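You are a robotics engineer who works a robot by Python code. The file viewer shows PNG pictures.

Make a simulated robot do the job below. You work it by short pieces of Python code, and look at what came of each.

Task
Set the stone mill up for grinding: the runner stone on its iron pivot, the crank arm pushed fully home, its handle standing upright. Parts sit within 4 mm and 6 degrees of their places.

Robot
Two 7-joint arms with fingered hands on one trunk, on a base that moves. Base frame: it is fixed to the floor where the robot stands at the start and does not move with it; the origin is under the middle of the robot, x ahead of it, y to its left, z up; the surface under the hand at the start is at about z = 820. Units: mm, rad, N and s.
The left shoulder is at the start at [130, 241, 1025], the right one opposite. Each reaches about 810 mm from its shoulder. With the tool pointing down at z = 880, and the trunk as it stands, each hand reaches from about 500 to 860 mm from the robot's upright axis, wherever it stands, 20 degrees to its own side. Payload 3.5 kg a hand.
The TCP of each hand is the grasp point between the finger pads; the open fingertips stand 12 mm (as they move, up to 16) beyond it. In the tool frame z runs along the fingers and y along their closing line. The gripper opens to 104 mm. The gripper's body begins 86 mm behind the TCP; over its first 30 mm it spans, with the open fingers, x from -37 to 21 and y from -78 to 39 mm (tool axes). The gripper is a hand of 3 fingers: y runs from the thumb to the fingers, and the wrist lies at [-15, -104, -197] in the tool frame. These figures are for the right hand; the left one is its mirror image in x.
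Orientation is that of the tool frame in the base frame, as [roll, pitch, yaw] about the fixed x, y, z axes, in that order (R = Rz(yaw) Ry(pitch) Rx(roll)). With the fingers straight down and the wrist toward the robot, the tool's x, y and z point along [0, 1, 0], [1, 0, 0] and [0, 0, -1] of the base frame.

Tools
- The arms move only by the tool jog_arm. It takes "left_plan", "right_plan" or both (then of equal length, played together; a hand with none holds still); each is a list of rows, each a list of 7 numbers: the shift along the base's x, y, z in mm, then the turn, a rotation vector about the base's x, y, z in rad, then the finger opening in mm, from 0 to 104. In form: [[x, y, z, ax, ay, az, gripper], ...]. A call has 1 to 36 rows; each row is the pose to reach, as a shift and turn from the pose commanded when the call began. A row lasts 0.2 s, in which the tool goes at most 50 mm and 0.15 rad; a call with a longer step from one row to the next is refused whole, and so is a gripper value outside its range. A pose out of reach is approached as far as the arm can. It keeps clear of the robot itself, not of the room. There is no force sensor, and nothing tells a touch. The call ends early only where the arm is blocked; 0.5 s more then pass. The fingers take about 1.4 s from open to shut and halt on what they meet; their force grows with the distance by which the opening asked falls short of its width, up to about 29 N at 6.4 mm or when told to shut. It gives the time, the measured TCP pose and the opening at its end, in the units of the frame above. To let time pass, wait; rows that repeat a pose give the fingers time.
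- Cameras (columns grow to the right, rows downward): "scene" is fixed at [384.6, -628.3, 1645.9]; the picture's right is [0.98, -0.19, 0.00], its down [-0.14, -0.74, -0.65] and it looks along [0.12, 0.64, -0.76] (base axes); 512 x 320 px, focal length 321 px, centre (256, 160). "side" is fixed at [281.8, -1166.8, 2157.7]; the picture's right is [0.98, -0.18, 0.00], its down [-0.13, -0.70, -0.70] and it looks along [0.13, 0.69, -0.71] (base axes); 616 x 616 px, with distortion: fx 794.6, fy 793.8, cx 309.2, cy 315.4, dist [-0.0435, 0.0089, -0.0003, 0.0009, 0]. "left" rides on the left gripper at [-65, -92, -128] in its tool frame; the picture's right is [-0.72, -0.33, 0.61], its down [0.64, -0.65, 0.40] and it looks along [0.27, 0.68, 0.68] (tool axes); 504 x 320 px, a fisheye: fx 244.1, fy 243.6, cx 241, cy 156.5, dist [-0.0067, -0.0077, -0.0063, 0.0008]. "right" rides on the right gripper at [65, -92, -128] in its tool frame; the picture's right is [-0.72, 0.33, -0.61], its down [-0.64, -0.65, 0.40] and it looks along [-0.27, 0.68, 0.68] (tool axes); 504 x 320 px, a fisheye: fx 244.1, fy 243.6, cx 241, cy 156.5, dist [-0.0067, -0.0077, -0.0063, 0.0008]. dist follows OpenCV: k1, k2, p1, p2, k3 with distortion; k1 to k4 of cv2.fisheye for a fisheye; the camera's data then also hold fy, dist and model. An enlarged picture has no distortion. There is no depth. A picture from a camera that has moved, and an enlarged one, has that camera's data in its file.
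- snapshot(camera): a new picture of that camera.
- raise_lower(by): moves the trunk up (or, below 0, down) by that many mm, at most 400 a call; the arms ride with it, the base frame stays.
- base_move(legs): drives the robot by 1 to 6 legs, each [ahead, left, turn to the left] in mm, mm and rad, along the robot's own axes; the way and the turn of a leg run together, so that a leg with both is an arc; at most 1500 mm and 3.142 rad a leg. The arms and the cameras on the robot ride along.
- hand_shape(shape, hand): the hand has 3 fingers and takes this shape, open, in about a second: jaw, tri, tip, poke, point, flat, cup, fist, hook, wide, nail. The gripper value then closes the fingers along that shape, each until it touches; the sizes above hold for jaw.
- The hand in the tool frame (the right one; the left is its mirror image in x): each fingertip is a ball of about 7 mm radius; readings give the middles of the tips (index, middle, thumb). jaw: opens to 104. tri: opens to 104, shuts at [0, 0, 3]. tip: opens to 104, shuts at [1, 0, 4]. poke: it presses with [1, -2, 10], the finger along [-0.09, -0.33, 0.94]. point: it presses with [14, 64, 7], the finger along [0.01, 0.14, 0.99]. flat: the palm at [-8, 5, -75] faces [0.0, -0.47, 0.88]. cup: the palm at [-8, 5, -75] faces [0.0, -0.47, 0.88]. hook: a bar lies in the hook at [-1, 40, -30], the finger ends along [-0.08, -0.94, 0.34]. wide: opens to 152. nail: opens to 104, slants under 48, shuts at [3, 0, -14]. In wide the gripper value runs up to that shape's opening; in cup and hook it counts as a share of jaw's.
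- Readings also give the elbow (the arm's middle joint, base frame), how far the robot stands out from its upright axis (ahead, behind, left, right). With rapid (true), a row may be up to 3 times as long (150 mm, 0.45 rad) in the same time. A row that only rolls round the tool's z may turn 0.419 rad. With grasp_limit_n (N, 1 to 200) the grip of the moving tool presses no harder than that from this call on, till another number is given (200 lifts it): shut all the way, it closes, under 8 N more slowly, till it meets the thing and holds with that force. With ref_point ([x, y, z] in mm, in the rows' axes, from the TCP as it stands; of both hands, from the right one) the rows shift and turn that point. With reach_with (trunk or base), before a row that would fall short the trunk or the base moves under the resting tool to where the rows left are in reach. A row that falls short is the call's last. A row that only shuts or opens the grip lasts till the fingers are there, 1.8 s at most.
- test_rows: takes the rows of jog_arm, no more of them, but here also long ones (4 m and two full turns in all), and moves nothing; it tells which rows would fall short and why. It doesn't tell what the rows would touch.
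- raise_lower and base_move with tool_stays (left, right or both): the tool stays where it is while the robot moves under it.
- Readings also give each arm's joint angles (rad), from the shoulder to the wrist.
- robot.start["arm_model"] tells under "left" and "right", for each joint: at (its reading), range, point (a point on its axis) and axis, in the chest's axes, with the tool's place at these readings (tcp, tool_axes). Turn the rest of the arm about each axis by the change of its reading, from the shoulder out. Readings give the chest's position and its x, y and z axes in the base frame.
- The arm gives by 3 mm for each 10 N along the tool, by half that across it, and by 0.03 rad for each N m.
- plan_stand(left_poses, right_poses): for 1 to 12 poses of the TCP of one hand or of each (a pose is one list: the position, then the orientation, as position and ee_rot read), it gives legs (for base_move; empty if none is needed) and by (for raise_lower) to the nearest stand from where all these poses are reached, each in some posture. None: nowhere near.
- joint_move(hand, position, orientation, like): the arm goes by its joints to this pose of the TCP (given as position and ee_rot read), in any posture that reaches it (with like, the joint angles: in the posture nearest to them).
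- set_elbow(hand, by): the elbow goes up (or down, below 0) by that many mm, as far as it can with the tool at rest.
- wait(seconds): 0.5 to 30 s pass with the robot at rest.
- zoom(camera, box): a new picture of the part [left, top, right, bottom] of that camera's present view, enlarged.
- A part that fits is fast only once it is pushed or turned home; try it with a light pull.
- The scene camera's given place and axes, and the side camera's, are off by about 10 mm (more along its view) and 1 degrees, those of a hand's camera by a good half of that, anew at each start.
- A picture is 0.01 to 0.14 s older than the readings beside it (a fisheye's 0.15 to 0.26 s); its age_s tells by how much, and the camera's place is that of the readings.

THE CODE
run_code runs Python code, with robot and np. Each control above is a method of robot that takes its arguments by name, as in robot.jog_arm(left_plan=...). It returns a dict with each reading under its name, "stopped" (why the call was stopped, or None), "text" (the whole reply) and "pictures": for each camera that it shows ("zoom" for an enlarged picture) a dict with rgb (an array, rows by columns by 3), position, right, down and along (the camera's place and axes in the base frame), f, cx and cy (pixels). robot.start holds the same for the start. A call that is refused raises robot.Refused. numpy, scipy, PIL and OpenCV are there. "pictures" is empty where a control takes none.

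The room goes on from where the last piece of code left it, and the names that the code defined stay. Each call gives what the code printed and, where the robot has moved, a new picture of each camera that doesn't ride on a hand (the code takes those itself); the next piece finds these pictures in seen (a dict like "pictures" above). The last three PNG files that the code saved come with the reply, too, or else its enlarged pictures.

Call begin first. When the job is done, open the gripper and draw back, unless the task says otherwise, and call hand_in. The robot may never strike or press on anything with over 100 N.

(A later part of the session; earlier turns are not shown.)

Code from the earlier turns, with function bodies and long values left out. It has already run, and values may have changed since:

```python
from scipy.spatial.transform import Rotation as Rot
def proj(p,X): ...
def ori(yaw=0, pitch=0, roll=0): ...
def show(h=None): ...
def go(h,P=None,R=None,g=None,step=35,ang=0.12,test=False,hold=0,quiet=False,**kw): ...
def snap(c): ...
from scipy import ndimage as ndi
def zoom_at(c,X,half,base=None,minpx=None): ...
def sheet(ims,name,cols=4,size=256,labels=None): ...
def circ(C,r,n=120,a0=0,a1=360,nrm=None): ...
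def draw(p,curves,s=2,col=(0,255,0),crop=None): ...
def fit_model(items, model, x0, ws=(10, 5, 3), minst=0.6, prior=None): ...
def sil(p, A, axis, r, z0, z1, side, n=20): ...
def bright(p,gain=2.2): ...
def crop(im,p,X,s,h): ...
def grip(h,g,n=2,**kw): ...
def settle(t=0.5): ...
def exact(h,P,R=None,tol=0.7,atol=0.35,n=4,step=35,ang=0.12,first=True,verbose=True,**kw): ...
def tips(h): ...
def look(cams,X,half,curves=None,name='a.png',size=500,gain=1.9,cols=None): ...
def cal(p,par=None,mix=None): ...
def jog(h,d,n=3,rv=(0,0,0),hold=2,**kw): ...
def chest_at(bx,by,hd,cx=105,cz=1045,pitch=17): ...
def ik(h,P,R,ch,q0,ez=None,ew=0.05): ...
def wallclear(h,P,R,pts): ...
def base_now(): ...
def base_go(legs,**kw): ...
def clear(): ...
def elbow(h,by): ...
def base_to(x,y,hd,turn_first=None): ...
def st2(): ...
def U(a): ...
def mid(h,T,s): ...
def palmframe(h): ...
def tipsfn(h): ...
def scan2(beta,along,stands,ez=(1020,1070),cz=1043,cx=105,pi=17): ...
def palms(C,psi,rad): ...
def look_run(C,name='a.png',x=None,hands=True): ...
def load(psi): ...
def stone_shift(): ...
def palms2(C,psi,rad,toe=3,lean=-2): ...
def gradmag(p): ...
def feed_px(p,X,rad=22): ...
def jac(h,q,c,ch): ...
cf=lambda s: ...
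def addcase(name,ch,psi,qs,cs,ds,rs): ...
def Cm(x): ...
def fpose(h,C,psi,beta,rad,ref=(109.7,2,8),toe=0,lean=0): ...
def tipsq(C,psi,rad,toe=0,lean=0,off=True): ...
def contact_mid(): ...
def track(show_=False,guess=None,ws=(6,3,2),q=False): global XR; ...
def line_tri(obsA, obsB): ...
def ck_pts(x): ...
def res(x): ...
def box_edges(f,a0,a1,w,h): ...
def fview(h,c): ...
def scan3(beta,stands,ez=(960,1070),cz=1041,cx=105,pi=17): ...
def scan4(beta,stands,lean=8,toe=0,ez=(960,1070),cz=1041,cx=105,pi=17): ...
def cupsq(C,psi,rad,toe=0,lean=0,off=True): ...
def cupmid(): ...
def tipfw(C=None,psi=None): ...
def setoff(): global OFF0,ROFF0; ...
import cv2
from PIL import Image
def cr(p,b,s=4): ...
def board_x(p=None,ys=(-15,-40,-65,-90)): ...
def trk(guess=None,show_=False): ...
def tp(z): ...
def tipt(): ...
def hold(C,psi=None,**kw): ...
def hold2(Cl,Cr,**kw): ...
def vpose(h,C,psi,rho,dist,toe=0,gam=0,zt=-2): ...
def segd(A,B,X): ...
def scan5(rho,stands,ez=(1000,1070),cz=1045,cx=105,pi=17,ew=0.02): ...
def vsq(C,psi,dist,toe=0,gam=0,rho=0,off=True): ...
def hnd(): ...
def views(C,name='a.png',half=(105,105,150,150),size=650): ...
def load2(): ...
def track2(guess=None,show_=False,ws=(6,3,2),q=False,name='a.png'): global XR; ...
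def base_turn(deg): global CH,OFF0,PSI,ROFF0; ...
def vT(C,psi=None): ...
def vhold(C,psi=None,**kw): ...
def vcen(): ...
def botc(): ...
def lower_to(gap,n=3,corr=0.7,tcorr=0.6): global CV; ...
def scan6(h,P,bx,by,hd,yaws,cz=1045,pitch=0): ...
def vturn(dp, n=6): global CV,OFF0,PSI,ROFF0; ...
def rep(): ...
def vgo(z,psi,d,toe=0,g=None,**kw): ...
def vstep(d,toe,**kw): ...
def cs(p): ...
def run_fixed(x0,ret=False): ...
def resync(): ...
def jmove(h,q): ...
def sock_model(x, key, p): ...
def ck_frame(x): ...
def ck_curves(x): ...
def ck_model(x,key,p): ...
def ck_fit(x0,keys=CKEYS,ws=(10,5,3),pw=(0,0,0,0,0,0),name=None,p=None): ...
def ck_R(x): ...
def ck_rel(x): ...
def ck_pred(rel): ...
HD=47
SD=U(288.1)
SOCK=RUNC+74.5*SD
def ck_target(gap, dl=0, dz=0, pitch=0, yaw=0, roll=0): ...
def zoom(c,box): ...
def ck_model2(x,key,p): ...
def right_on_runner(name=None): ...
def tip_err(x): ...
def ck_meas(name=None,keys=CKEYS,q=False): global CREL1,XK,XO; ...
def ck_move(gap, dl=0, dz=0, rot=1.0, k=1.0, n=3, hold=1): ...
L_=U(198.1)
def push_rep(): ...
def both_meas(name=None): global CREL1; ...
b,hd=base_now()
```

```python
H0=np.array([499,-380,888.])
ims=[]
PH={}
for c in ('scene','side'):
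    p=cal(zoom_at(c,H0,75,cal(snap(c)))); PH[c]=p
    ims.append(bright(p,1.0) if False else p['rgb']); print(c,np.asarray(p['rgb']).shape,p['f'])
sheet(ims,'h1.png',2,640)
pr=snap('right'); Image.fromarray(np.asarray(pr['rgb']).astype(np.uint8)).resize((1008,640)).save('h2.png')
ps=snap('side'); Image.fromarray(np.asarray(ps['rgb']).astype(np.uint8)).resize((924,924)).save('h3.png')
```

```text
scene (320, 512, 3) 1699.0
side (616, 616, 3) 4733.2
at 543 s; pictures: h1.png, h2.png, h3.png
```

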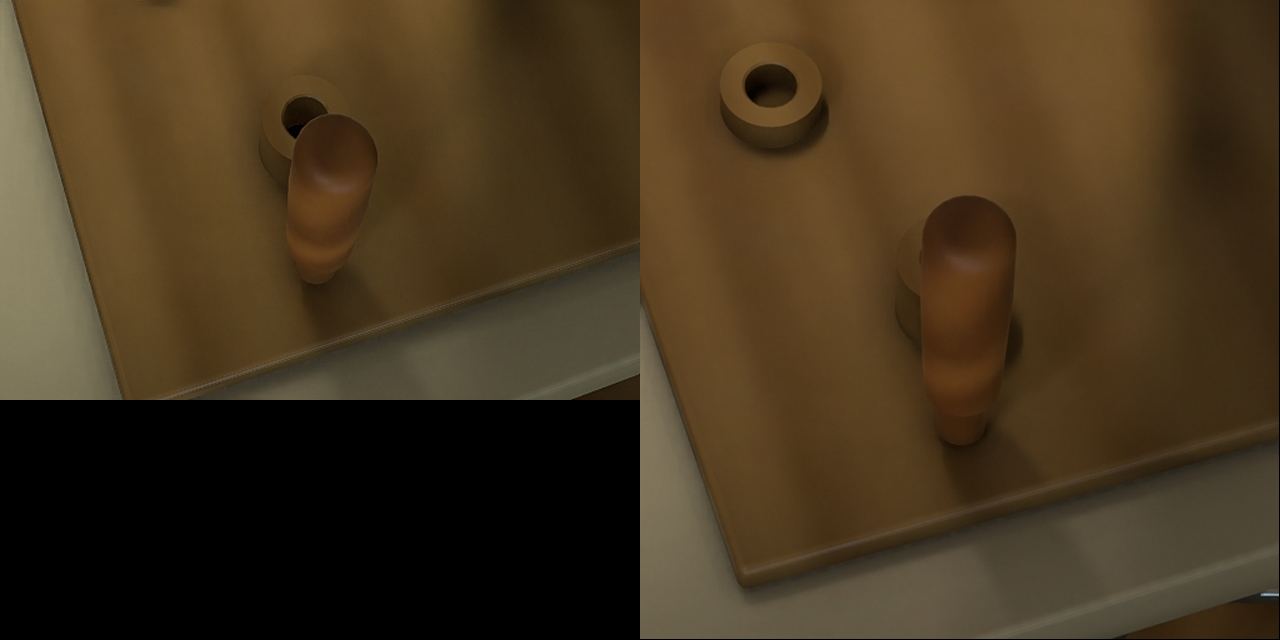

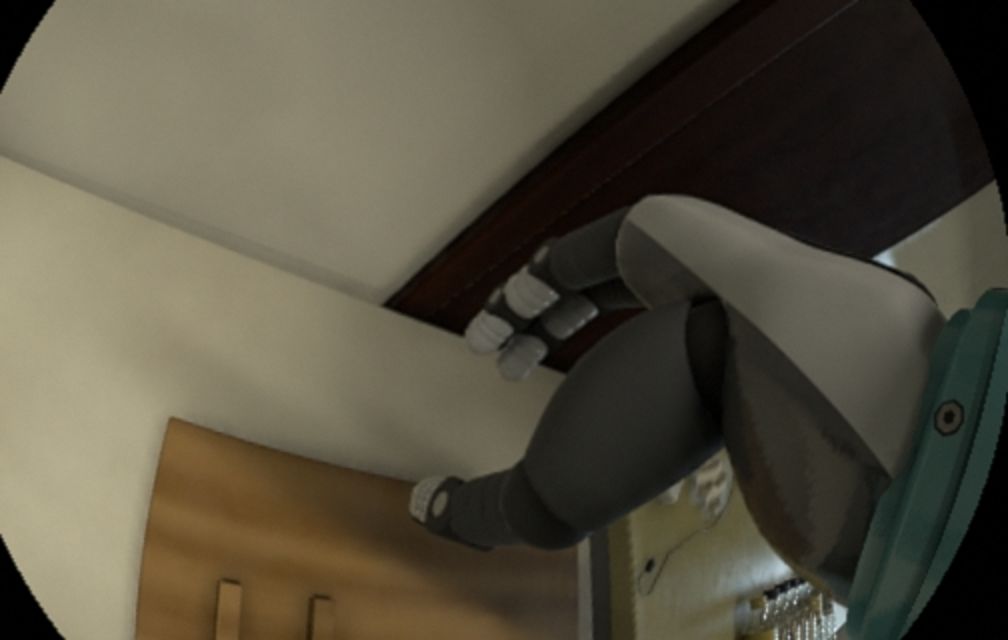

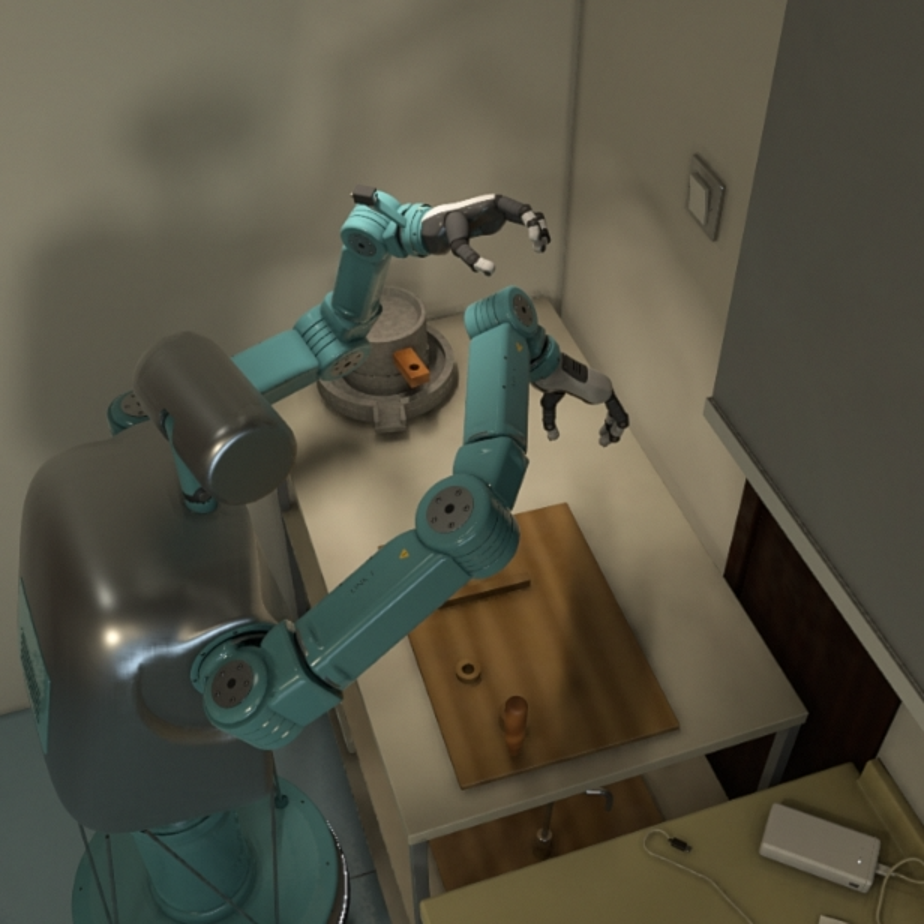

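```python
def axis_view(p,A,z0,z1,half=25,res=0.15):
    # image on the vertical plane through A facing the camera
    v=np.array(p['position'])-A; v[2]=0; v/=np.linalg.norm(v); w=np.cross([0,0,1],v)
    zs=np.arange(z1,z0,-res); us=np.arange(-half,half,res)
    X=np.array([A[0],A[1],0])+us[None,:,None]*w+zs[:,None,None]*np.array([0,0,1.])
    uv=proj(p,X.reshape(-1,3)).reshape(len(zs),len(us),2)-0.5
    return cv2.remap(np.asarray(p['rgb']).astype(np.uint8),uv[...,0].astype(np.float32),uv[...,1].astype(np.float32),cv2.INTER_CUBIC),w
ims=[]
for c in ('scene','side'):
    p=PH[c]; im,w=axis_view(p,np.array([499,-380,880.]),810,980,30,0.2); im=np.clip(im*1.5,0,255).astype(np.uint8)
    for z in range(820,980,10):
        y=int((980-z)/0.2); cv2.line(im,(0,y),(15,y),(255,255,0),1); cv2.putText(im,str(z),(17,y+4),0,0.4,(255,255,0),1)
    cv2.line(im,(150,0),(150,850),(0,255,0),1)
    ims.append(im); d=np.array(p['position'])-H0; print(c,w,'elev',np.degrees(np.arctan2(d[2],np.hypot(*d[:2]))))
Image.fromarray(np.hstack(ims)).save('h1.png')
```

```text
scene [ 0.912 -0.41   0.   ] elev 69.88654559544986
side [ 0.965 -0.262  0.   ] elev 57.35444529192263
at 543 s; pictures: h1.png
```

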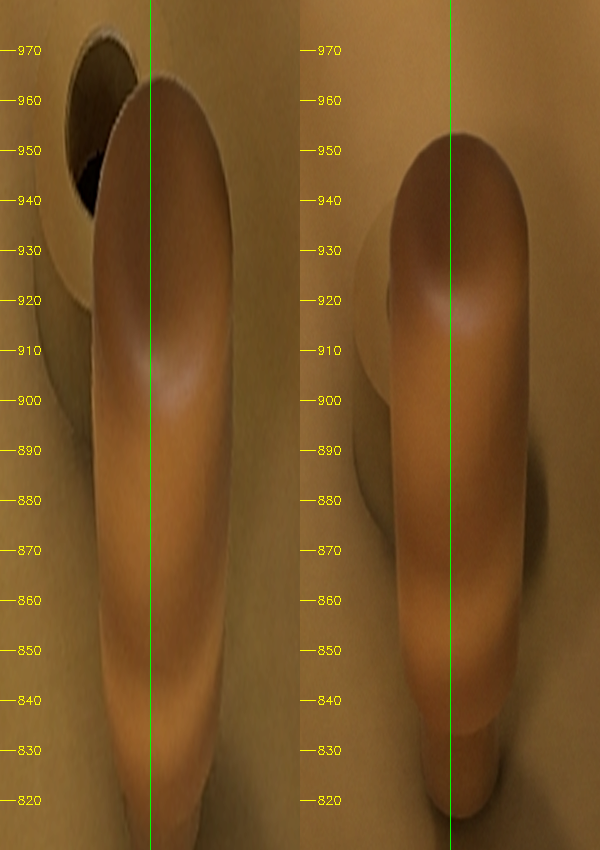

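```python
for (bx,by,hd) in [(22.5,-182.9,14.3),(22.5,-182.9,0),(-40,-183,0),(-60,-183,10),(-80,-200,0)]:
    scan6('right',np.array([501,-381,915.]),bx,by,hd,[-45,-30,-15,0,20,45,70,100])
clear()
```

```text
right base 22 -182 hd14: | -45: e0 m0.01 ez1159 w754 | -30: e13 m0.00 ez1161 w759 | -15: e22 m0.00 ez1139 w772 | 0: e22 m0.00 ez1093 w791 | 20: e9 m0.00 ez1038 w824 | 45: e0 m0.09 ez1080 w872 | 70: e0 m0.27 ez1159 w902 | 100: e0 m0.45 ez1000 w902
right base 22 -182 hd0: | -45: e0 m0.21 ez1160 w754 | -30: e0 m0.17 ez1159 w759 | -15: e0 m0.12 ez1160 w772 | 0: e0 m0.10 ez1159 w791 | 20: e0 m0.14 ez1160 w824 | 45: e0 m0.27 ez1080 w872 | 70: e0 m0.44 ez1080 w902 | 100: e0 m0.61 ez1080 w902
right base -40 -183 hd0: | -45: e0 m0.31 ez1160 w754 | -30: e0 m0.41 ez1160 w759 | -15: e0 m0.36 ez1160 w772 | 0: e0 m0.34 ez1159 w791 | 20: e0 m0.38 ez1079 w824 | 45: e0 m0.52 ez1079 w872 | 70: e0 m0.72 ez1080 w902 | 100: e0 m0.60 ez1079 w902
right base -60 -183 hd10: | -45: e0 m0.31 ez1159 w754 | -30: e0 m0.31 ez1159 w759 | -15: e0 m0.26 ez1080 w772 | 0: e0 m0.26 ez1080 w791 | 20: e0 m0.31 ez1080 w824 | 45: e0 m0.45 ez1080 w872 | 70: e0 m0.65 ez1080 w902 | 100: e0 m0.59 ez1080 w902
right base -80 -200 hd0: | -45: e0 m0.36 ez1159 w754 | -30: e0 m0.51 ez1160 w759 | -15: e0 m0.53 ez1159 w772 | 0: e0 m0.52 ez1080 w791 | 20: e0 m0.55 ez1080 w824 | 45: e0 m0.69 ez1079 w872 | 70: e0 m0.85 ez1080 w902 | 100: e0 m0.60 ez1080 w902
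left wall clearance {'sh': 309, 'el': 209, 'wr': 329, 'cam': 431, 'tips': 559}
at 543 s; pictures: none, as the robot has not moved
```

```python
def segseg(a,b,c,d):
    ts=np.linspace(0,1,25); return min(segd(c,d,a+(b-a)*t) for t in ts)
CAMP={c:np.array(PH[c]['position']) for c in PH}
HOLE=np.array([481.5,261.5,941.])
def vis(P,R,pts,X):
    o=[]
    for c in ('scene','side'):
        hb=P+R@np.array([0,-10,-60.])
        segs=[(pts[1],pts[3]),(pts[3],pts[5]),(pts[5],hb)]
        o.append(min(segseg(a,b,X,CAMP[c]) for a,b in segs))
    return o
def scan7(P,X,bx,by,hd,yaws,cz=1052):
    ch=chest_at(bx,by,hd,105,cz,17); s='base %d %d hd%d:'%(bx,by,hd)
    for yw in yaws:
        R=ori(yw,0); s+='\n   %d:'%yw
        for ez in (1000,1100,1200):
            q_,e,pts,m=ik('right',P,R,ch,np.array([2.2,0.6,-1.1,1.5,1.4,-1.6,0.9]),ez,0.02); w=wallclear('right',P,R,pts); v=vis(P,R,pts,X)
            s+=' | e%.0f m%.2f ez%d w%d v%d/%d'%(e,m,pts[3][2],min(w['el'],w['wr'],w['cam']),*v)
    print(s)
scan7(HOLE+[0,0,62],HOLE,22.5,-183,47,[20,60,90,120,150])
scan7(HOLE+[0,0,62],HOLE,-20,-100,47,[20,60,90,120,150])
```

```text
base 22 -183 hd47:
   20: | e0 m0.00 ez1077 w184 v8/6 | e0 m0.08 ez1100 w184 v1/3 | e0 m0.47 ez1199 w184 v4/10
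   60: | e0 m0.09 ez1000 w258 v5/7 | e0 m0.48 ez1100 w258 v37/37 | e0 m0.52 ez1199 w258 v41/41
   90: | e0 m0.21 ez1000 w264 v32/37 | e0 m0.70 ez1099 w264 v64/68 | e0 m0.51 ez1199 w264 v58/63
   120: | e0 m0.14 ez1018 w252 v40/48 | e0 m0.64 ez1100 w251 v77/84 | e0 m0.20 ez1192 w252 v51/64
   150: | e1 m0.21 ez1122 w223 v4/15 | e1 m0.17 ez1126 w223 v5/10 | e1 m0.16 ez1126 w223 v5/9
base -20 -100 hd47:
   20: | e0 m0.00 ez1088 w184 v13/11 | e0 m0.04 ez1100 w184 v15/15 | e0 m0.45 ez1200 w184 v9/24
   60: | e0 m0.08 ez1000 w258 v12/15 | e0 m0.49 ez1099 w258 v36/37 | e0 m0.45 ez1200 w258 v37/37
   90: | e0 m0.24 ez1000 w264 v42/46 | e0 m0.71 ez1100 w264 v60/64 | e0 m0.42 ez1199 w264 v50/56
   120: | e0 m0.16 ez1005 w252 v56/63 | e0 m0.65 ez1100 w251 v77/84 | e0 m0.26 ez1199 w251 v38/59
   150: | e0 m0.00 ez1043 w223 v43/51 | e0 m0.32 ez1100 w223 v58/67 | e0 m0.00 ez1183 w223 v8/27
at 543 s; pictures: none, as the robot has not moved
```

```python
HANDLE=np.array([501,-381,940.])
base_to(-30,-183,0)
hnd()
t=go('right',np.array([501,-381,1060.]),ori(20),test=True)
```

```text
time: 544.6
left P [ 524.8 -186.1 1362.4] err [ 0.173 -1.161 -2.1  ] rerr(deg) [-0.003  0.173 -0.175] gap 49.2 elb [393.0, 117.9, 1053.8] q [1.789, 0.251, -0.41, 1.698, 1.045, -0.998, 1.593]
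right P [ 609.6 -231.2 1074.9] err [-3.184  2.145 -3.352] rerr(deg) [-0.258 -0.267 -0.346] gap 52.0 elb [359.9, -413.3, 1194.5] q [2.361, 0.056, -1.593, 1.079, 1.349, -1.77, 1.443]
t 544.6 base [-27.0, -184.9, -0.004] out [694.0, 240.0, 371.0, 300.0] chest [74.9, -185.1, 1053.4]
left wall clearance {'sh': 333, 'el': 307, 'wr': 436, 'cam': 535, 'tips': 691}
right arm axis to handle top 291
every row is in reach
right fingertips at the last pose, as now bent (base frame): [[526.0, -360.0, 1052.0], [532.0, -376.0, 1052.0], [466.0, -391.0, 1053.0]]
at 545 s; pictures: scene, side
```

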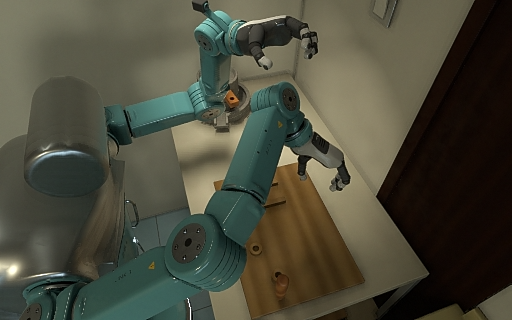

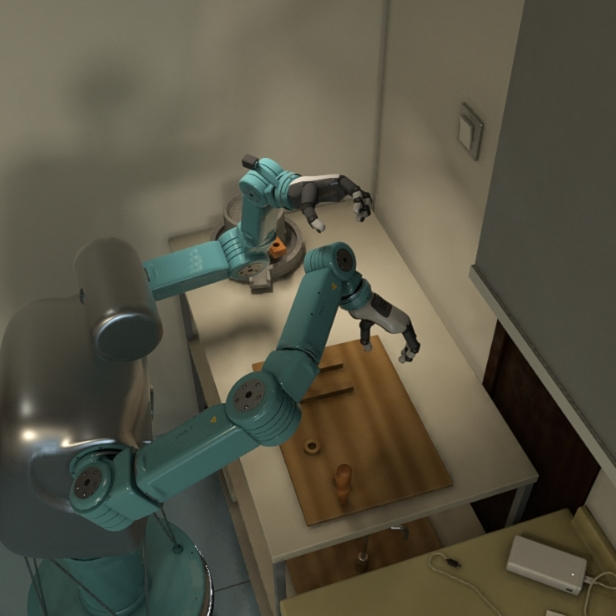

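```python
go('right',np.array([501,-381,1060.]),ori(20),g=62,step=25)
exact('right',np.array([501,-381,1010.]),ori(20),step=20)
hnd()
b=cal(snap('right'),mix=1.0); pR=cal(zoom_at('right',np.array([501,-381,890.]),70,b),mix=1.0)
Image.fromarray(np.asarray(b['rgb']).astype(np.uint8)).resize((1008,640)).save('h2.png')
cv=[circ([501,-381,831],7.7),circ([501,-381,926],14)]
sheet([draw(bright(pR,1.5),cv,2)],'h1.png',1,900)
```

```text
right P [ 497.4 -380.2 1055.4] err [-3.6  0.8 -4.6] rerr(deg) [-0.303 -0.511 -0.334] gap 60.2 elb [278.8, -651.5, 1132.7] q [2.299, 0.923, -1.363, 1.953, 1.593, -1.492, 0.733]
t 547.1 base [-27.0, -185.0, -0.005] out [619.0, 240.0, 370.0, 532.0] chest [76.2, -184.5, 1048.5]
right at [ 500.9 -380.3 1009.3] rest [ 0.1 -0.7  0.7] [-0.031  0.086 -0.122] cmd-meas [ 2.74 -1.18  3.42] elb [275.8, -655.4, 1111.0] gap 60.2
right arm axis to handle top 287
at 551 s; pictures: scene, side, h2.png, h1.png
```

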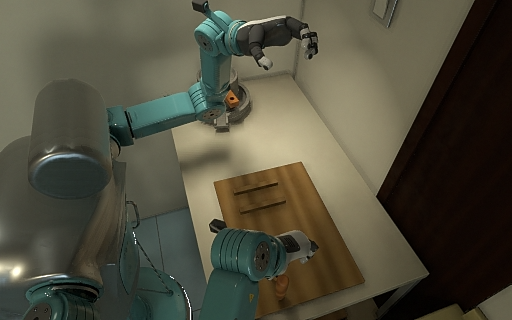

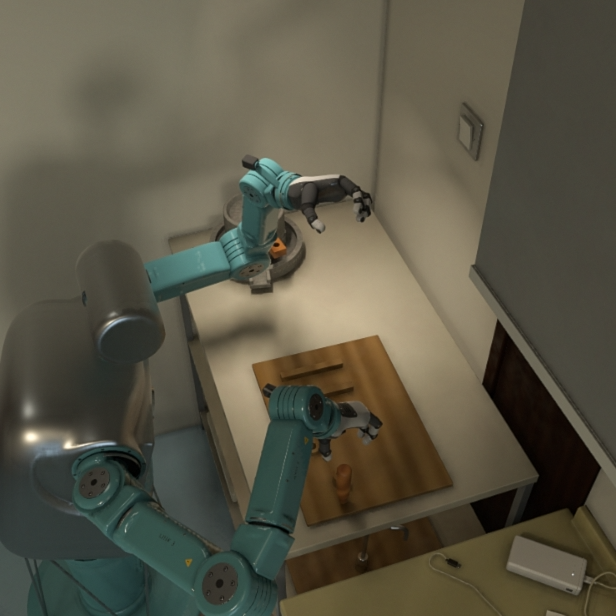

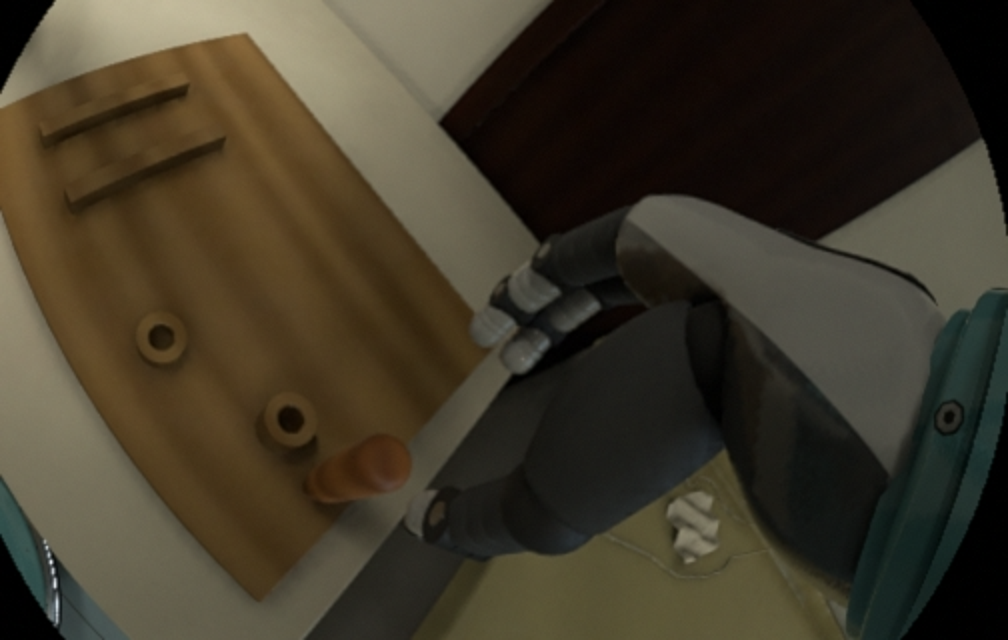

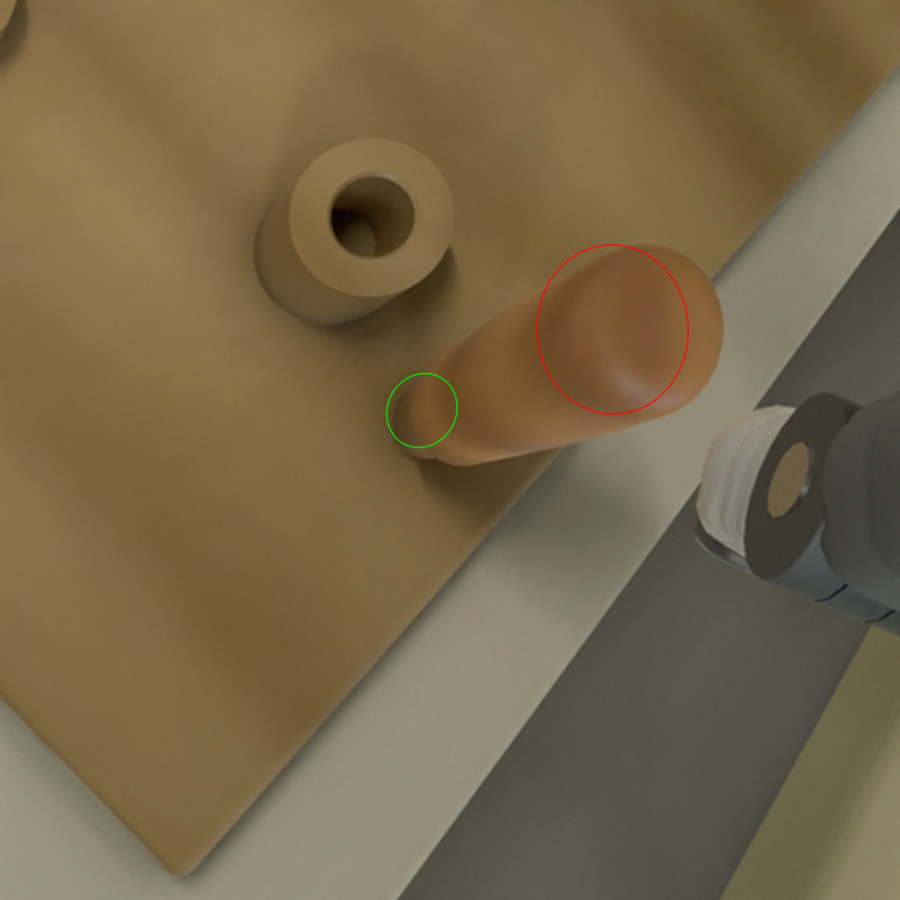

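```python
def hview(ps,A,z0=810,z1=990,name='h1.png',res=0.2,gain=1.5):
    ims=[]
    for p in ps:
        im,w=axis_view(p,np.array(A,float),z0,z1,25,res); im=np.clip(im*gain,0,255).astype(np.uint8)
        for z in range(int(z0/10+1)*10,int(z1),10):
            y=int((z1-z)/res); cv2.line(im,(0,y),(10,y),(255,255,0),1); cv2.putText(im,str(z),(11,y+4),0,0.35,(255,255,0),1)
        cv2.line(im,(int(25/res),0),(int(25/res),im.shape[0]),(0,255,0),1); ims.append(im)
    Image.fromarray(np.hstack(ims)).save(name)
def widths(p,A,zs,lo=6,hi=19):
    out=[]
    for z in zs:
        im,w=axis_view(p,np.array(A,float),z-2,z+2,25,0.1); g=ndi.gaussian_filter1d(im.astype(float).mean(0),2,axis=0); d=np.linalg.norm(np.gradient(g,axis=0),axis=1); u=np.arange(-25,25,0.1)
        l=u[np.argmax(d*((u>-hi)&(u<-lo)))]; r=u[np.argmax(d*((u<hi)&(u>lo)))]; out.append((z,(l+r)/2,(r-l)/2))
    return np.array(out),w
A=np.array([501,-381,880.])
pS=cal(zoom_at('side',A+[0,0,8],70,cal(snap('side'))))
for p in (PH['scene'],PH['side'],pS,pR):
    o,w=widths(p,A,range(850,940,10)); print(p['cam'],np.round(w,3),'mid',np.round(o[:,1],1),'r',np.round(o[:,2],1))
hview([PH['scene'],PH['side'],pR],A)
```

```text
scene [ 0.909 -0.417  0.   ] mid [0.2 0.1 0.1 0.1 0.2 0.1 0.2 0.4 0.3] r [12.3 12.5 12.9 13.4 13.8 14.1 14.2 13.9 13.9]
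side [ 0.964 -0.265  0.   ] mid [ 0.4 -1.9 -0.3 -0.3 -0.3 -0.4 -0.1 -0.7 -0.4] r [10.9 10.8 12.8 13.2 13.6 13.9 13.8 14.3 13.9]
side [ 0.964 -0.265  0.   ] mid [-0.1 -1.8 -0.3 -0.3 -0.3 -0.4 -0.1 -0.7 -0.4] r [11.6 10.8 12.8 13.2 13.6 13.9 13.7 14.3 13.9]
right [-0.291 -0.957  0.   ] mid [3.9 2.7 2.6 2.4 2.3 2.6 2.6 2.5 2.3] r [10.6 12.2 12.8 13.3 13.7 13.7 13.8 13.9 14.1]
at 551 s; pictures: h1.png
```

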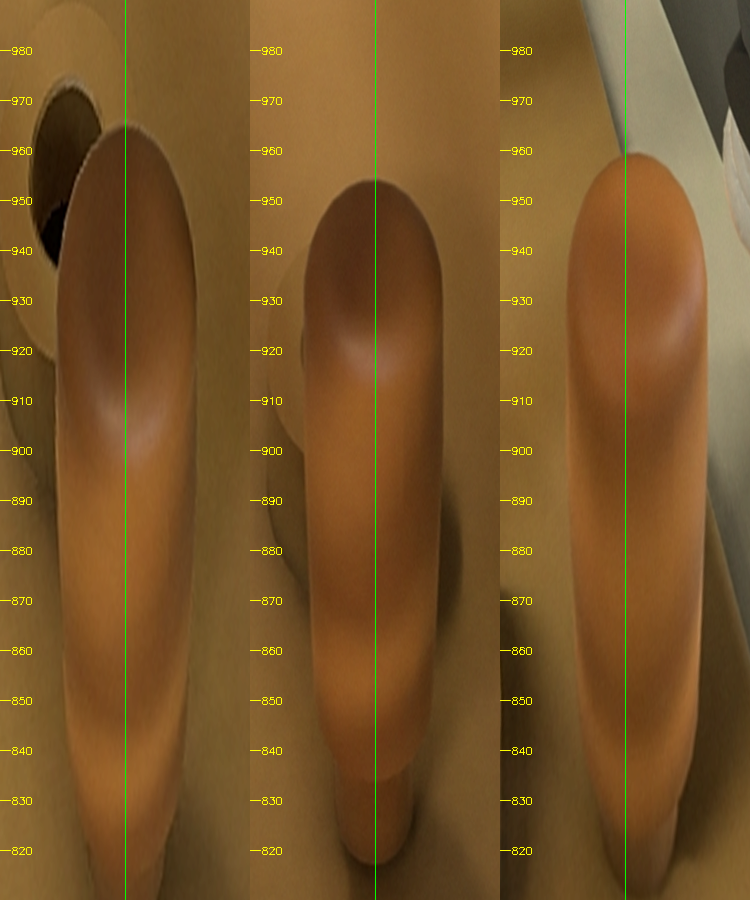

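```python
HANDLE=np.array([500.1,-383.3,943.])
elbow('right',50)
grip('right',26,3,grasp_limit_n=200)
grip('right',50,3)
# counter height by triangulation of the power bank's corner is not needed; elbow stays high
show('right')
```

```text
right P [ 500.3 -379.9 1009.2] err [-3.34  1.58 -3.52] rerr(deg) [-0.168 -0.593 -0.347] gap 60.2 elb [249.2, -656.5, 1162.5] q [2.571, 0.958, -1.838, 2.042, 1.635, -1.19, 0.763]
t 552.5 base [-26.9, -185.1, -0.005] out [619.0, 240.0, 369.0, 540.0] chest [76.6, -185.3, 1046.0]
left wall clearance {'sh': 333, 'el': 309, 'wr': 437, 'cam': 536, 'tips': 693}
right ask 26 gap 24.2 tips [[8.3, 20.4, 4.3], [-9.4, 19.8, 3.3], [0.7, -19.8, 2.5]] P [500.6, -379.9, 1008.9]
right ask 50 gap 48.1 tips [[8.0, 31.8, 4.0], [-8.6, 32.4, 4.5], [0.0, -33.3, 3.6]] P [500.6, -379.9, 1008.9]
right P [ 500.6 -379.9 1008.9] err [-3.04  1.58 -3.82] rerr(deg) [-0.168 -0.593 -0.347] gap 48.1 elb [249.2, -656.5, 1162.5] q [2.569, 0.958, -1.836, 2.042, 1.635, -1.19, 0.763]
t 555.6 base [-27.0, -185.0, -0.005] out [619.0, 240.0, 369.0, 540.0] chest [76.9, -185.3, 1046.0]
at 556 s; pictures: scene, side
```

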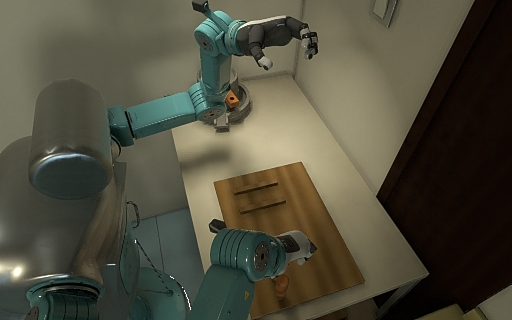

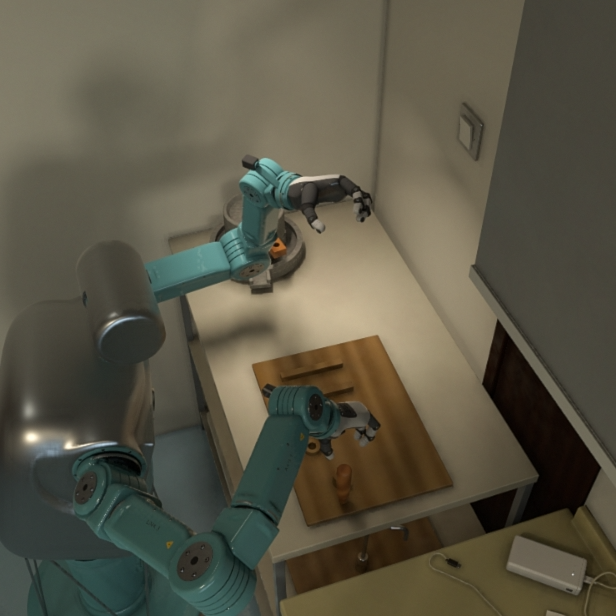

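```python
R20=ori(20); PG=np.array([500.1,-383.3,910.])-R20@np.array([-0.3,1.0,0])
grip('right',54,2)
exact('right',PG+[0,0,48],R20,step=15)
b=cal(snap('right'),mix=1.0); pR2=cal(zoom_at('right',np.array([500,-383,905.]),65,b),mix=1.0)
pS2=cal(zoom_at('side',np.array([500,-383,905.]),75,cal(snap('side'))))
A=np.array([500.1,-383.3,880.])
for p in (pS2,pR2):
    o,w=widths(p,A,range(860,930,10)); print(p['cam'],np.round(w,3),'mid',np.round(o[:,1],1),'r',np.round(o[:,2],1))
T_=tips('right'); print(T_)
sheet([draw(bright(p,1.5),[t[None] for t in T_]+[circ([500.1,-383.3,930],14)],2) for p in (pR2,pS2)],'h1.png',2,600)
```

```text
right ask 54 gap 53.0 tips [[7.7, 32.6, 4.0], [-8.6, 33.9, 4.1], [0.2, -35.3, 3.0]] P [500.6, -379.9, 1008.9]
right at [ 500.1 -384.4  958.8] rest [-1.042  1.04  -0.8  ] [-0.012  0.032 -0.18 ] cmd-meas [ 2.822 -0.592  4.64 ] elb [247.5, -667.5, 1142.4] gap 53.0
side [ 0.964 -0.265  0.   ] mid [-0.1 -0.1 -0.1 -0.  -0.1 -2.5 -0.3] r [12.1 12.6 13.  13.4 13.7 16.4 14.2]
right [-0.276 -0.961  0.   ] mid [1.5 0.9 0.8 0.8 0.6 1.  0.8] r [11.7 12.6 13.1 13.4 14.  13.9 13.9]
[[ 528.045 -365.926  954.819]
 [ 534.888 -380.777  954.72 ]
 [ 466.9   -396.389  955.779]]
at 561 s; pictures: scene, side, h1.png
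```

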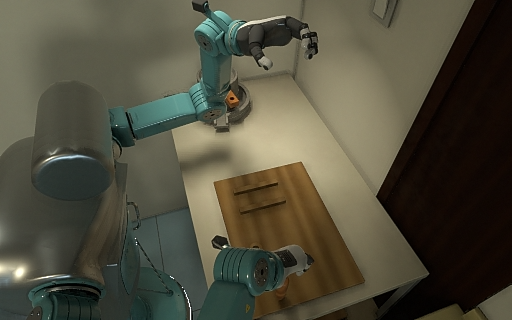

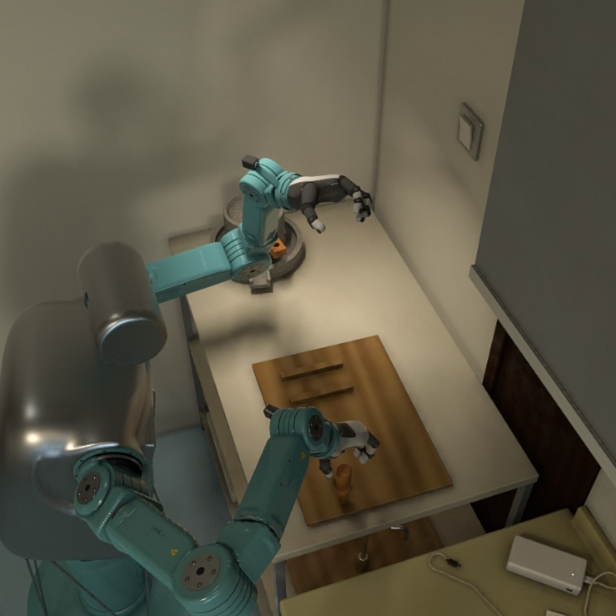

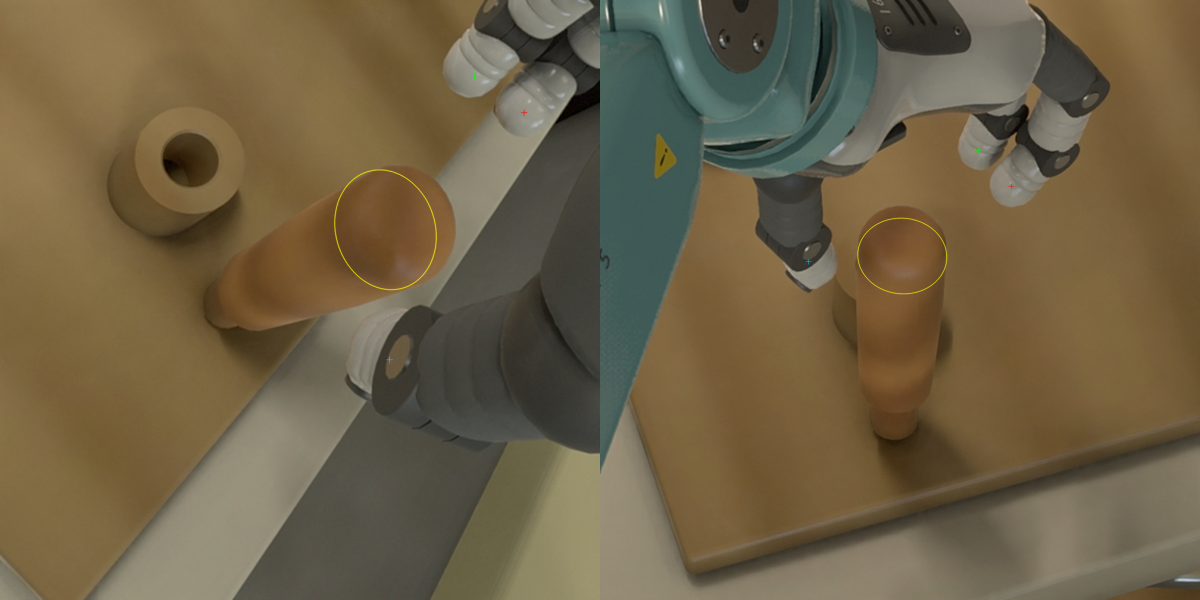

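```python
jog('right',[0,0,-48],n=6)
b=cal(snap('right'),mix=1.0); pR3=cal(zoom_at('right',np.array([500,-383,890.]),62,b),mix=1.0)
pS3=cal(zoom_at('side',np.array([500,-383,890.]),75,cal(snap('side'))))
for p in (pS3,pR3):
    o,w=widths(p,A,range(850,910,10),lo=8,hi=17); print(p['cam'],np.round(w,3),'mid',np.round(o[:,1],1),'r',np.round(o[:,2],1))
T_=tips('right'); print(T_); show('right')
sheet([draw(bright(p,1.5),[t[None] for t in T_]+[circ([500.1,-383.3,906],14)],2) for p in (pR3,pS3)],'h1.png',2,600)
```

```text
right P [ 498.2 -385.1  910.9] cmd-meas [4.722 0.108 4.54 ] rot [0.196 0.5   0.29 ] gap 53.0
side [ 0.964 -0.265  0.   ] mid [ 0.2 -0.1 -0.1 -0.1 -0.1 -0.2] r [10.9 12.1 12.6 13.  13.4 13.7]
right [-0.267 -0.964  0.   ] mid [0.7 0.8 0.8 0.5 0.6 0.7] r [12.1 12.4 12.9 13.1 13.5 13.9]
[[ 526.148 -366.633  906.904]
 [ 532.991 -381.485  906.837]
 [ 465.002 -397.095  907.879]]
right P [ 498.2 -385.1  910.9] err [-4.722 -0.108 -4.54 ] rerr(deg) [-0.196 -0.5   -0.29 ] gap 53.0 elb [255.0, -669.9, 1122.6] q [2.421, 1.023, -1.953, 2.19, 1.36, -1.042, 0.902]
t 562.6 base [-27.0, -185.0, -0.005] out [619.0, 240.0, 369.0, 552.0] chest [78.9, -185.9, 1042.2]
at 563 s; pictures: scene, side, h1.png
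```

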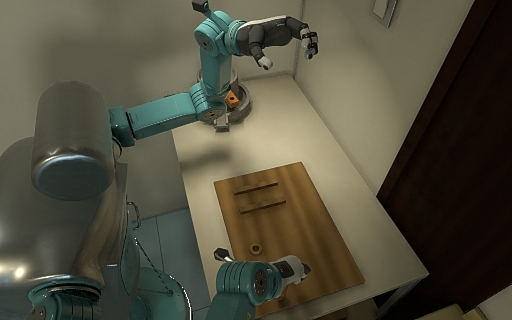

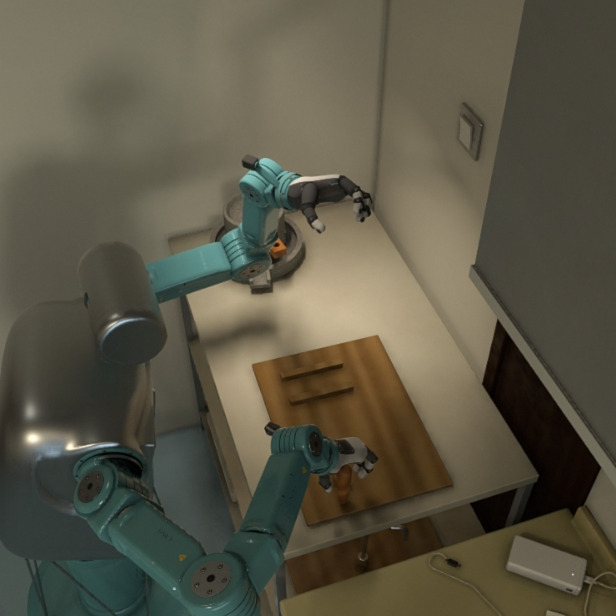

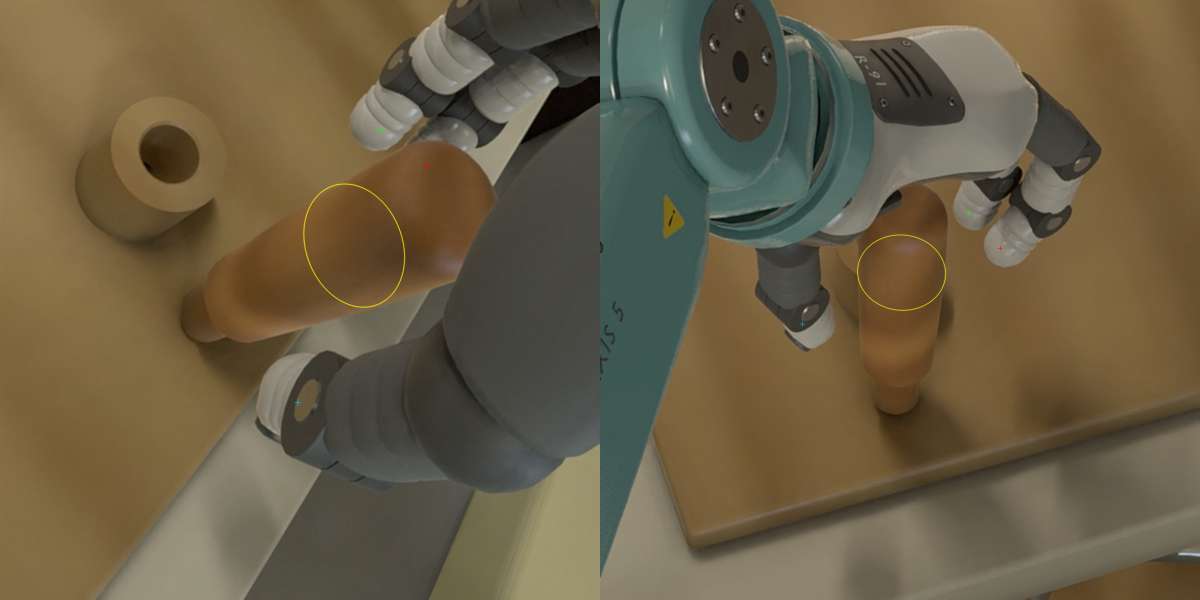

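```python
AX=np.array([499.9,-384.0,831.])
pP=cal(zoom_at('right',AX+[0,0,14],26,b),mix=1.0); pQ=cal(zoom_at('side',AX+[0,0,14],30,cal(snap('side'))))
REFPICS=dict(pP=pP,pQ=pQ,pR3=pR3,pS3=pS3,pR2=pR2,pS2=pS2)
ims=[]
for p,A_ in ((pP,AX),(pQ,np.array([500.0,-383.6,831]))):
    ax=(A_-p['position'])@p['along']; s=600/2/(24*p['f']/ax)
    ims.append(crop(draw(bright(p,2.2),[],s),p,A_+[0,0,12],s,300))
    ims.append(crop(draw(bright(p,2.2),[circ(A_,6.3),circ(A_+[0,0,3],7.7),circ(A_+[0,0,20],7.7),circ(A_+[0,0,21],9.5)],s),p,A_+[0,0,12],s,300))
sheet(ims,'h1.png',2,600)
```

```text
at 563 s; pictures: h1.png
```

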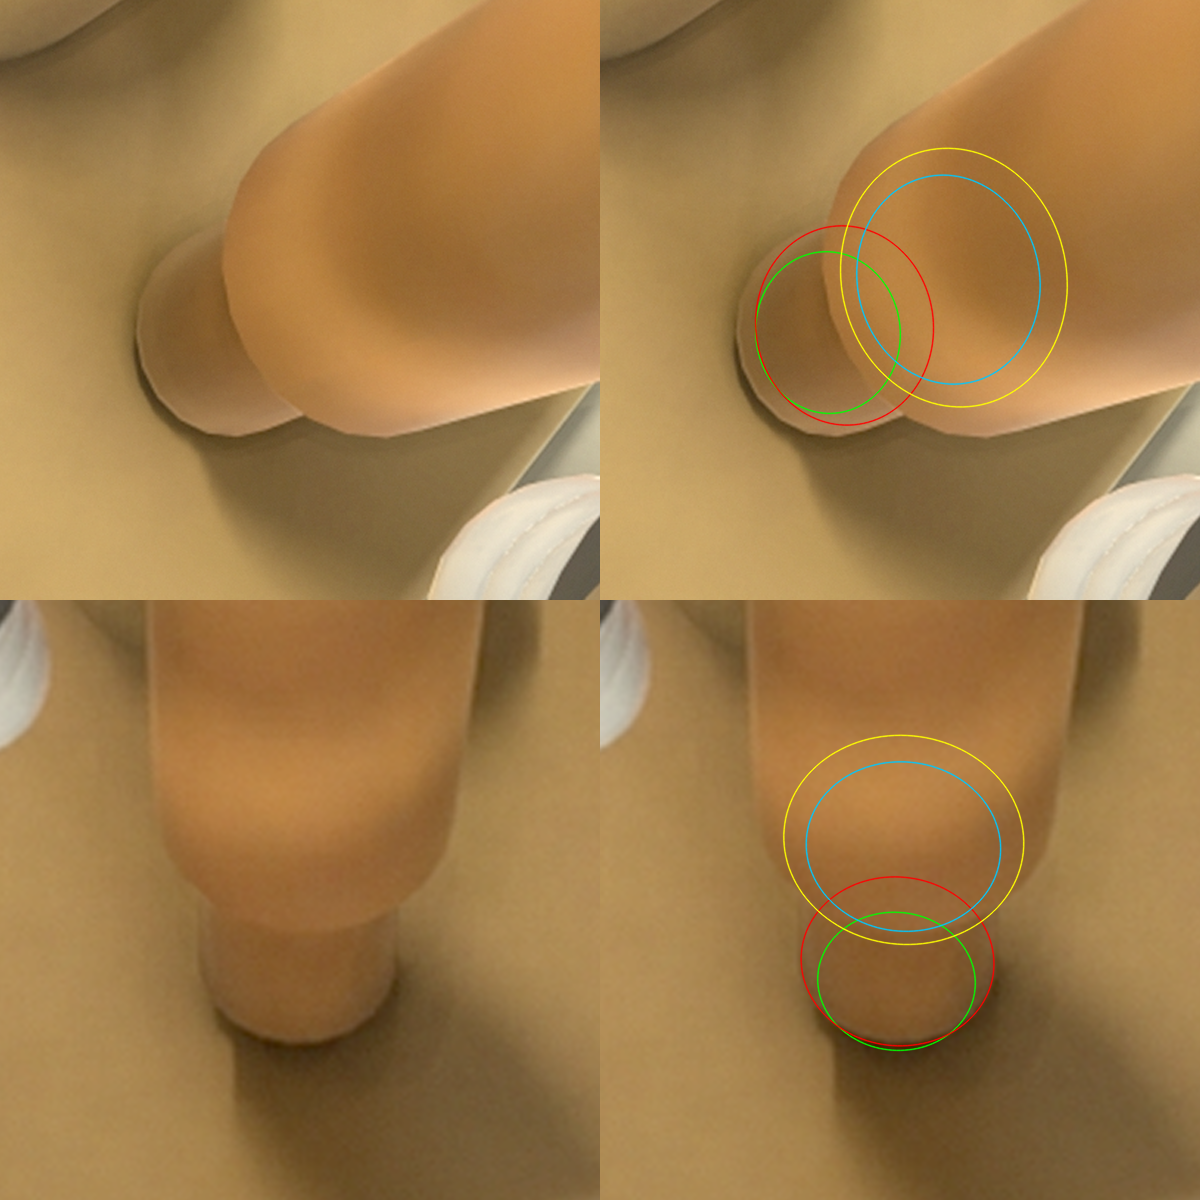

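```python
def hmodel(x,key,p):
    # x: tip xyz, tilt about x, tilt about y
    T=np.array(x[:3]); Rm=Rot.from_rotvec([x[3],x[4],0]).as_matrix(); a=Rm[:,2]
    v=Rm.T@(np.array(p['position'])-T); az=np.arctan2(v[1],v[0])
    def arc(r,z,h):
        t=az+np.radians(np.linspace(-h,h,30)); return T+np.stack([r*np.cos(t),r*np.sin(t),z+0*t],1)@Rm.T
    if key=='tip': return arc(HD['rp'],HD['zt'],85)
    if key=='col': return arc(HD['rc'],HD['zc'],80)
    if key in('L','R'):
        s=1 if key=='L' else -1
        return np.vstack([sil(p,T,a,np.interp(z,HD['zs'],HD['rs']),z,z,s,1) for z in np.linspace(34,66,18)])
HD=dict(rp=7.95,zt=2.5,rc=11.7,zc=27,zs=[29,39,49,59,69,79],rs=[12.1,12.6,13.0,13.4,13.7,13.9])
def fitdims(p,x,key,r,z):
    names={'tip':('rp','zt'),'col':('rc','zc')}[key]
    def m(y,k,p):
        HD[names[0]],HD[names[1]]=y[0],y[1]; v=np.array(p['position'])-x[:3]; w=np.cross([0,0,1],v); w/=np.linalg.norm(w)
        return hmodel(np.r_[x[:3]+y[2]*w,x[3:]],k,p)
    y,e=fit_model([(p,key)],m,[r,z,0],ws=(30,12,6,3),minst=0.3); print(p['cam'],key,np.round(y,2),'res %.2f'%e); return y
for p,x in ((pP,np.array([499.9,-384,831,0,0])),(pQ,np.array([499.9,-384,831,0,0]))):
    fitdims(p,x,'tip',7.95,1.5); fitdims(p,x,'col',11.7,27)
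grip('right',34,2)
grip('right',0,3,grasp_limit_n=4)
grip('right',0,3,grasp_limit_n=20)
b=cal(snap('right'),mix=1.0); pR4=cal(zoom_at('right',np.array([500,-383,880.]),62,b),mix=1.0)
pS4=cal(zoom_at('side',np.array([500,-383,890.]),75,cal(snap('side'))))
for p in (pS4,pR4):
    o,w=widths(p,A,range(850,900,10),lo=8,hi=17); print(p['cam'],np.round(w,3),'mid',np.round(o[:,1],1),'r',np.round(o[:,2],1))
sheet([draw(bright(p,1.5),[],2) for p in (pR4,pS4)],'h1.png',2,600)
```

```text
right tip [8.02 0.3  0.03] res 0.19
right col [12.12 23.68 -0.1 ] res 0.23
side tip [ 7.92  4.56 -0.2 ] res 0.17
side col [11.85 27.25 -0.16] res 0.18
right ask 34 gap 34.0 tips [[7.7, 24.8, 4.0], [-9.2, 24.6, 4.6], [-0.3, -24.6, 2.8]] P [498.2, -385.0, 911.1]
right ask 0 gap 19.4 tips [[8.9, 17.1, 4.4], [-9.0, 17.2, 4.6], [0.2, -19.7, 3.5]] P [498.1, -385.0, 911.2]
right ask 0 gap 18.7 tips [[9.9, 16.2, 3.9], [-9.2, 16.3, 3.9], [0.7, -17.6, 2.5]] P [498.2, -385.0, 910.9]
side [ 0.964 -0.265  0.   ] mid [ 0.2  0.1  0.1  1.9 -0.1] r [11.  12.  12.5 11.1 13.7]
right [-0.268 -0.963  0.   ] mid [ 0.6  1.  -1.  -0.  -2.3] r [12.  12.1 11.1 12.6 10.6]
at 566 s; pictures: scene, side, h1.png
```

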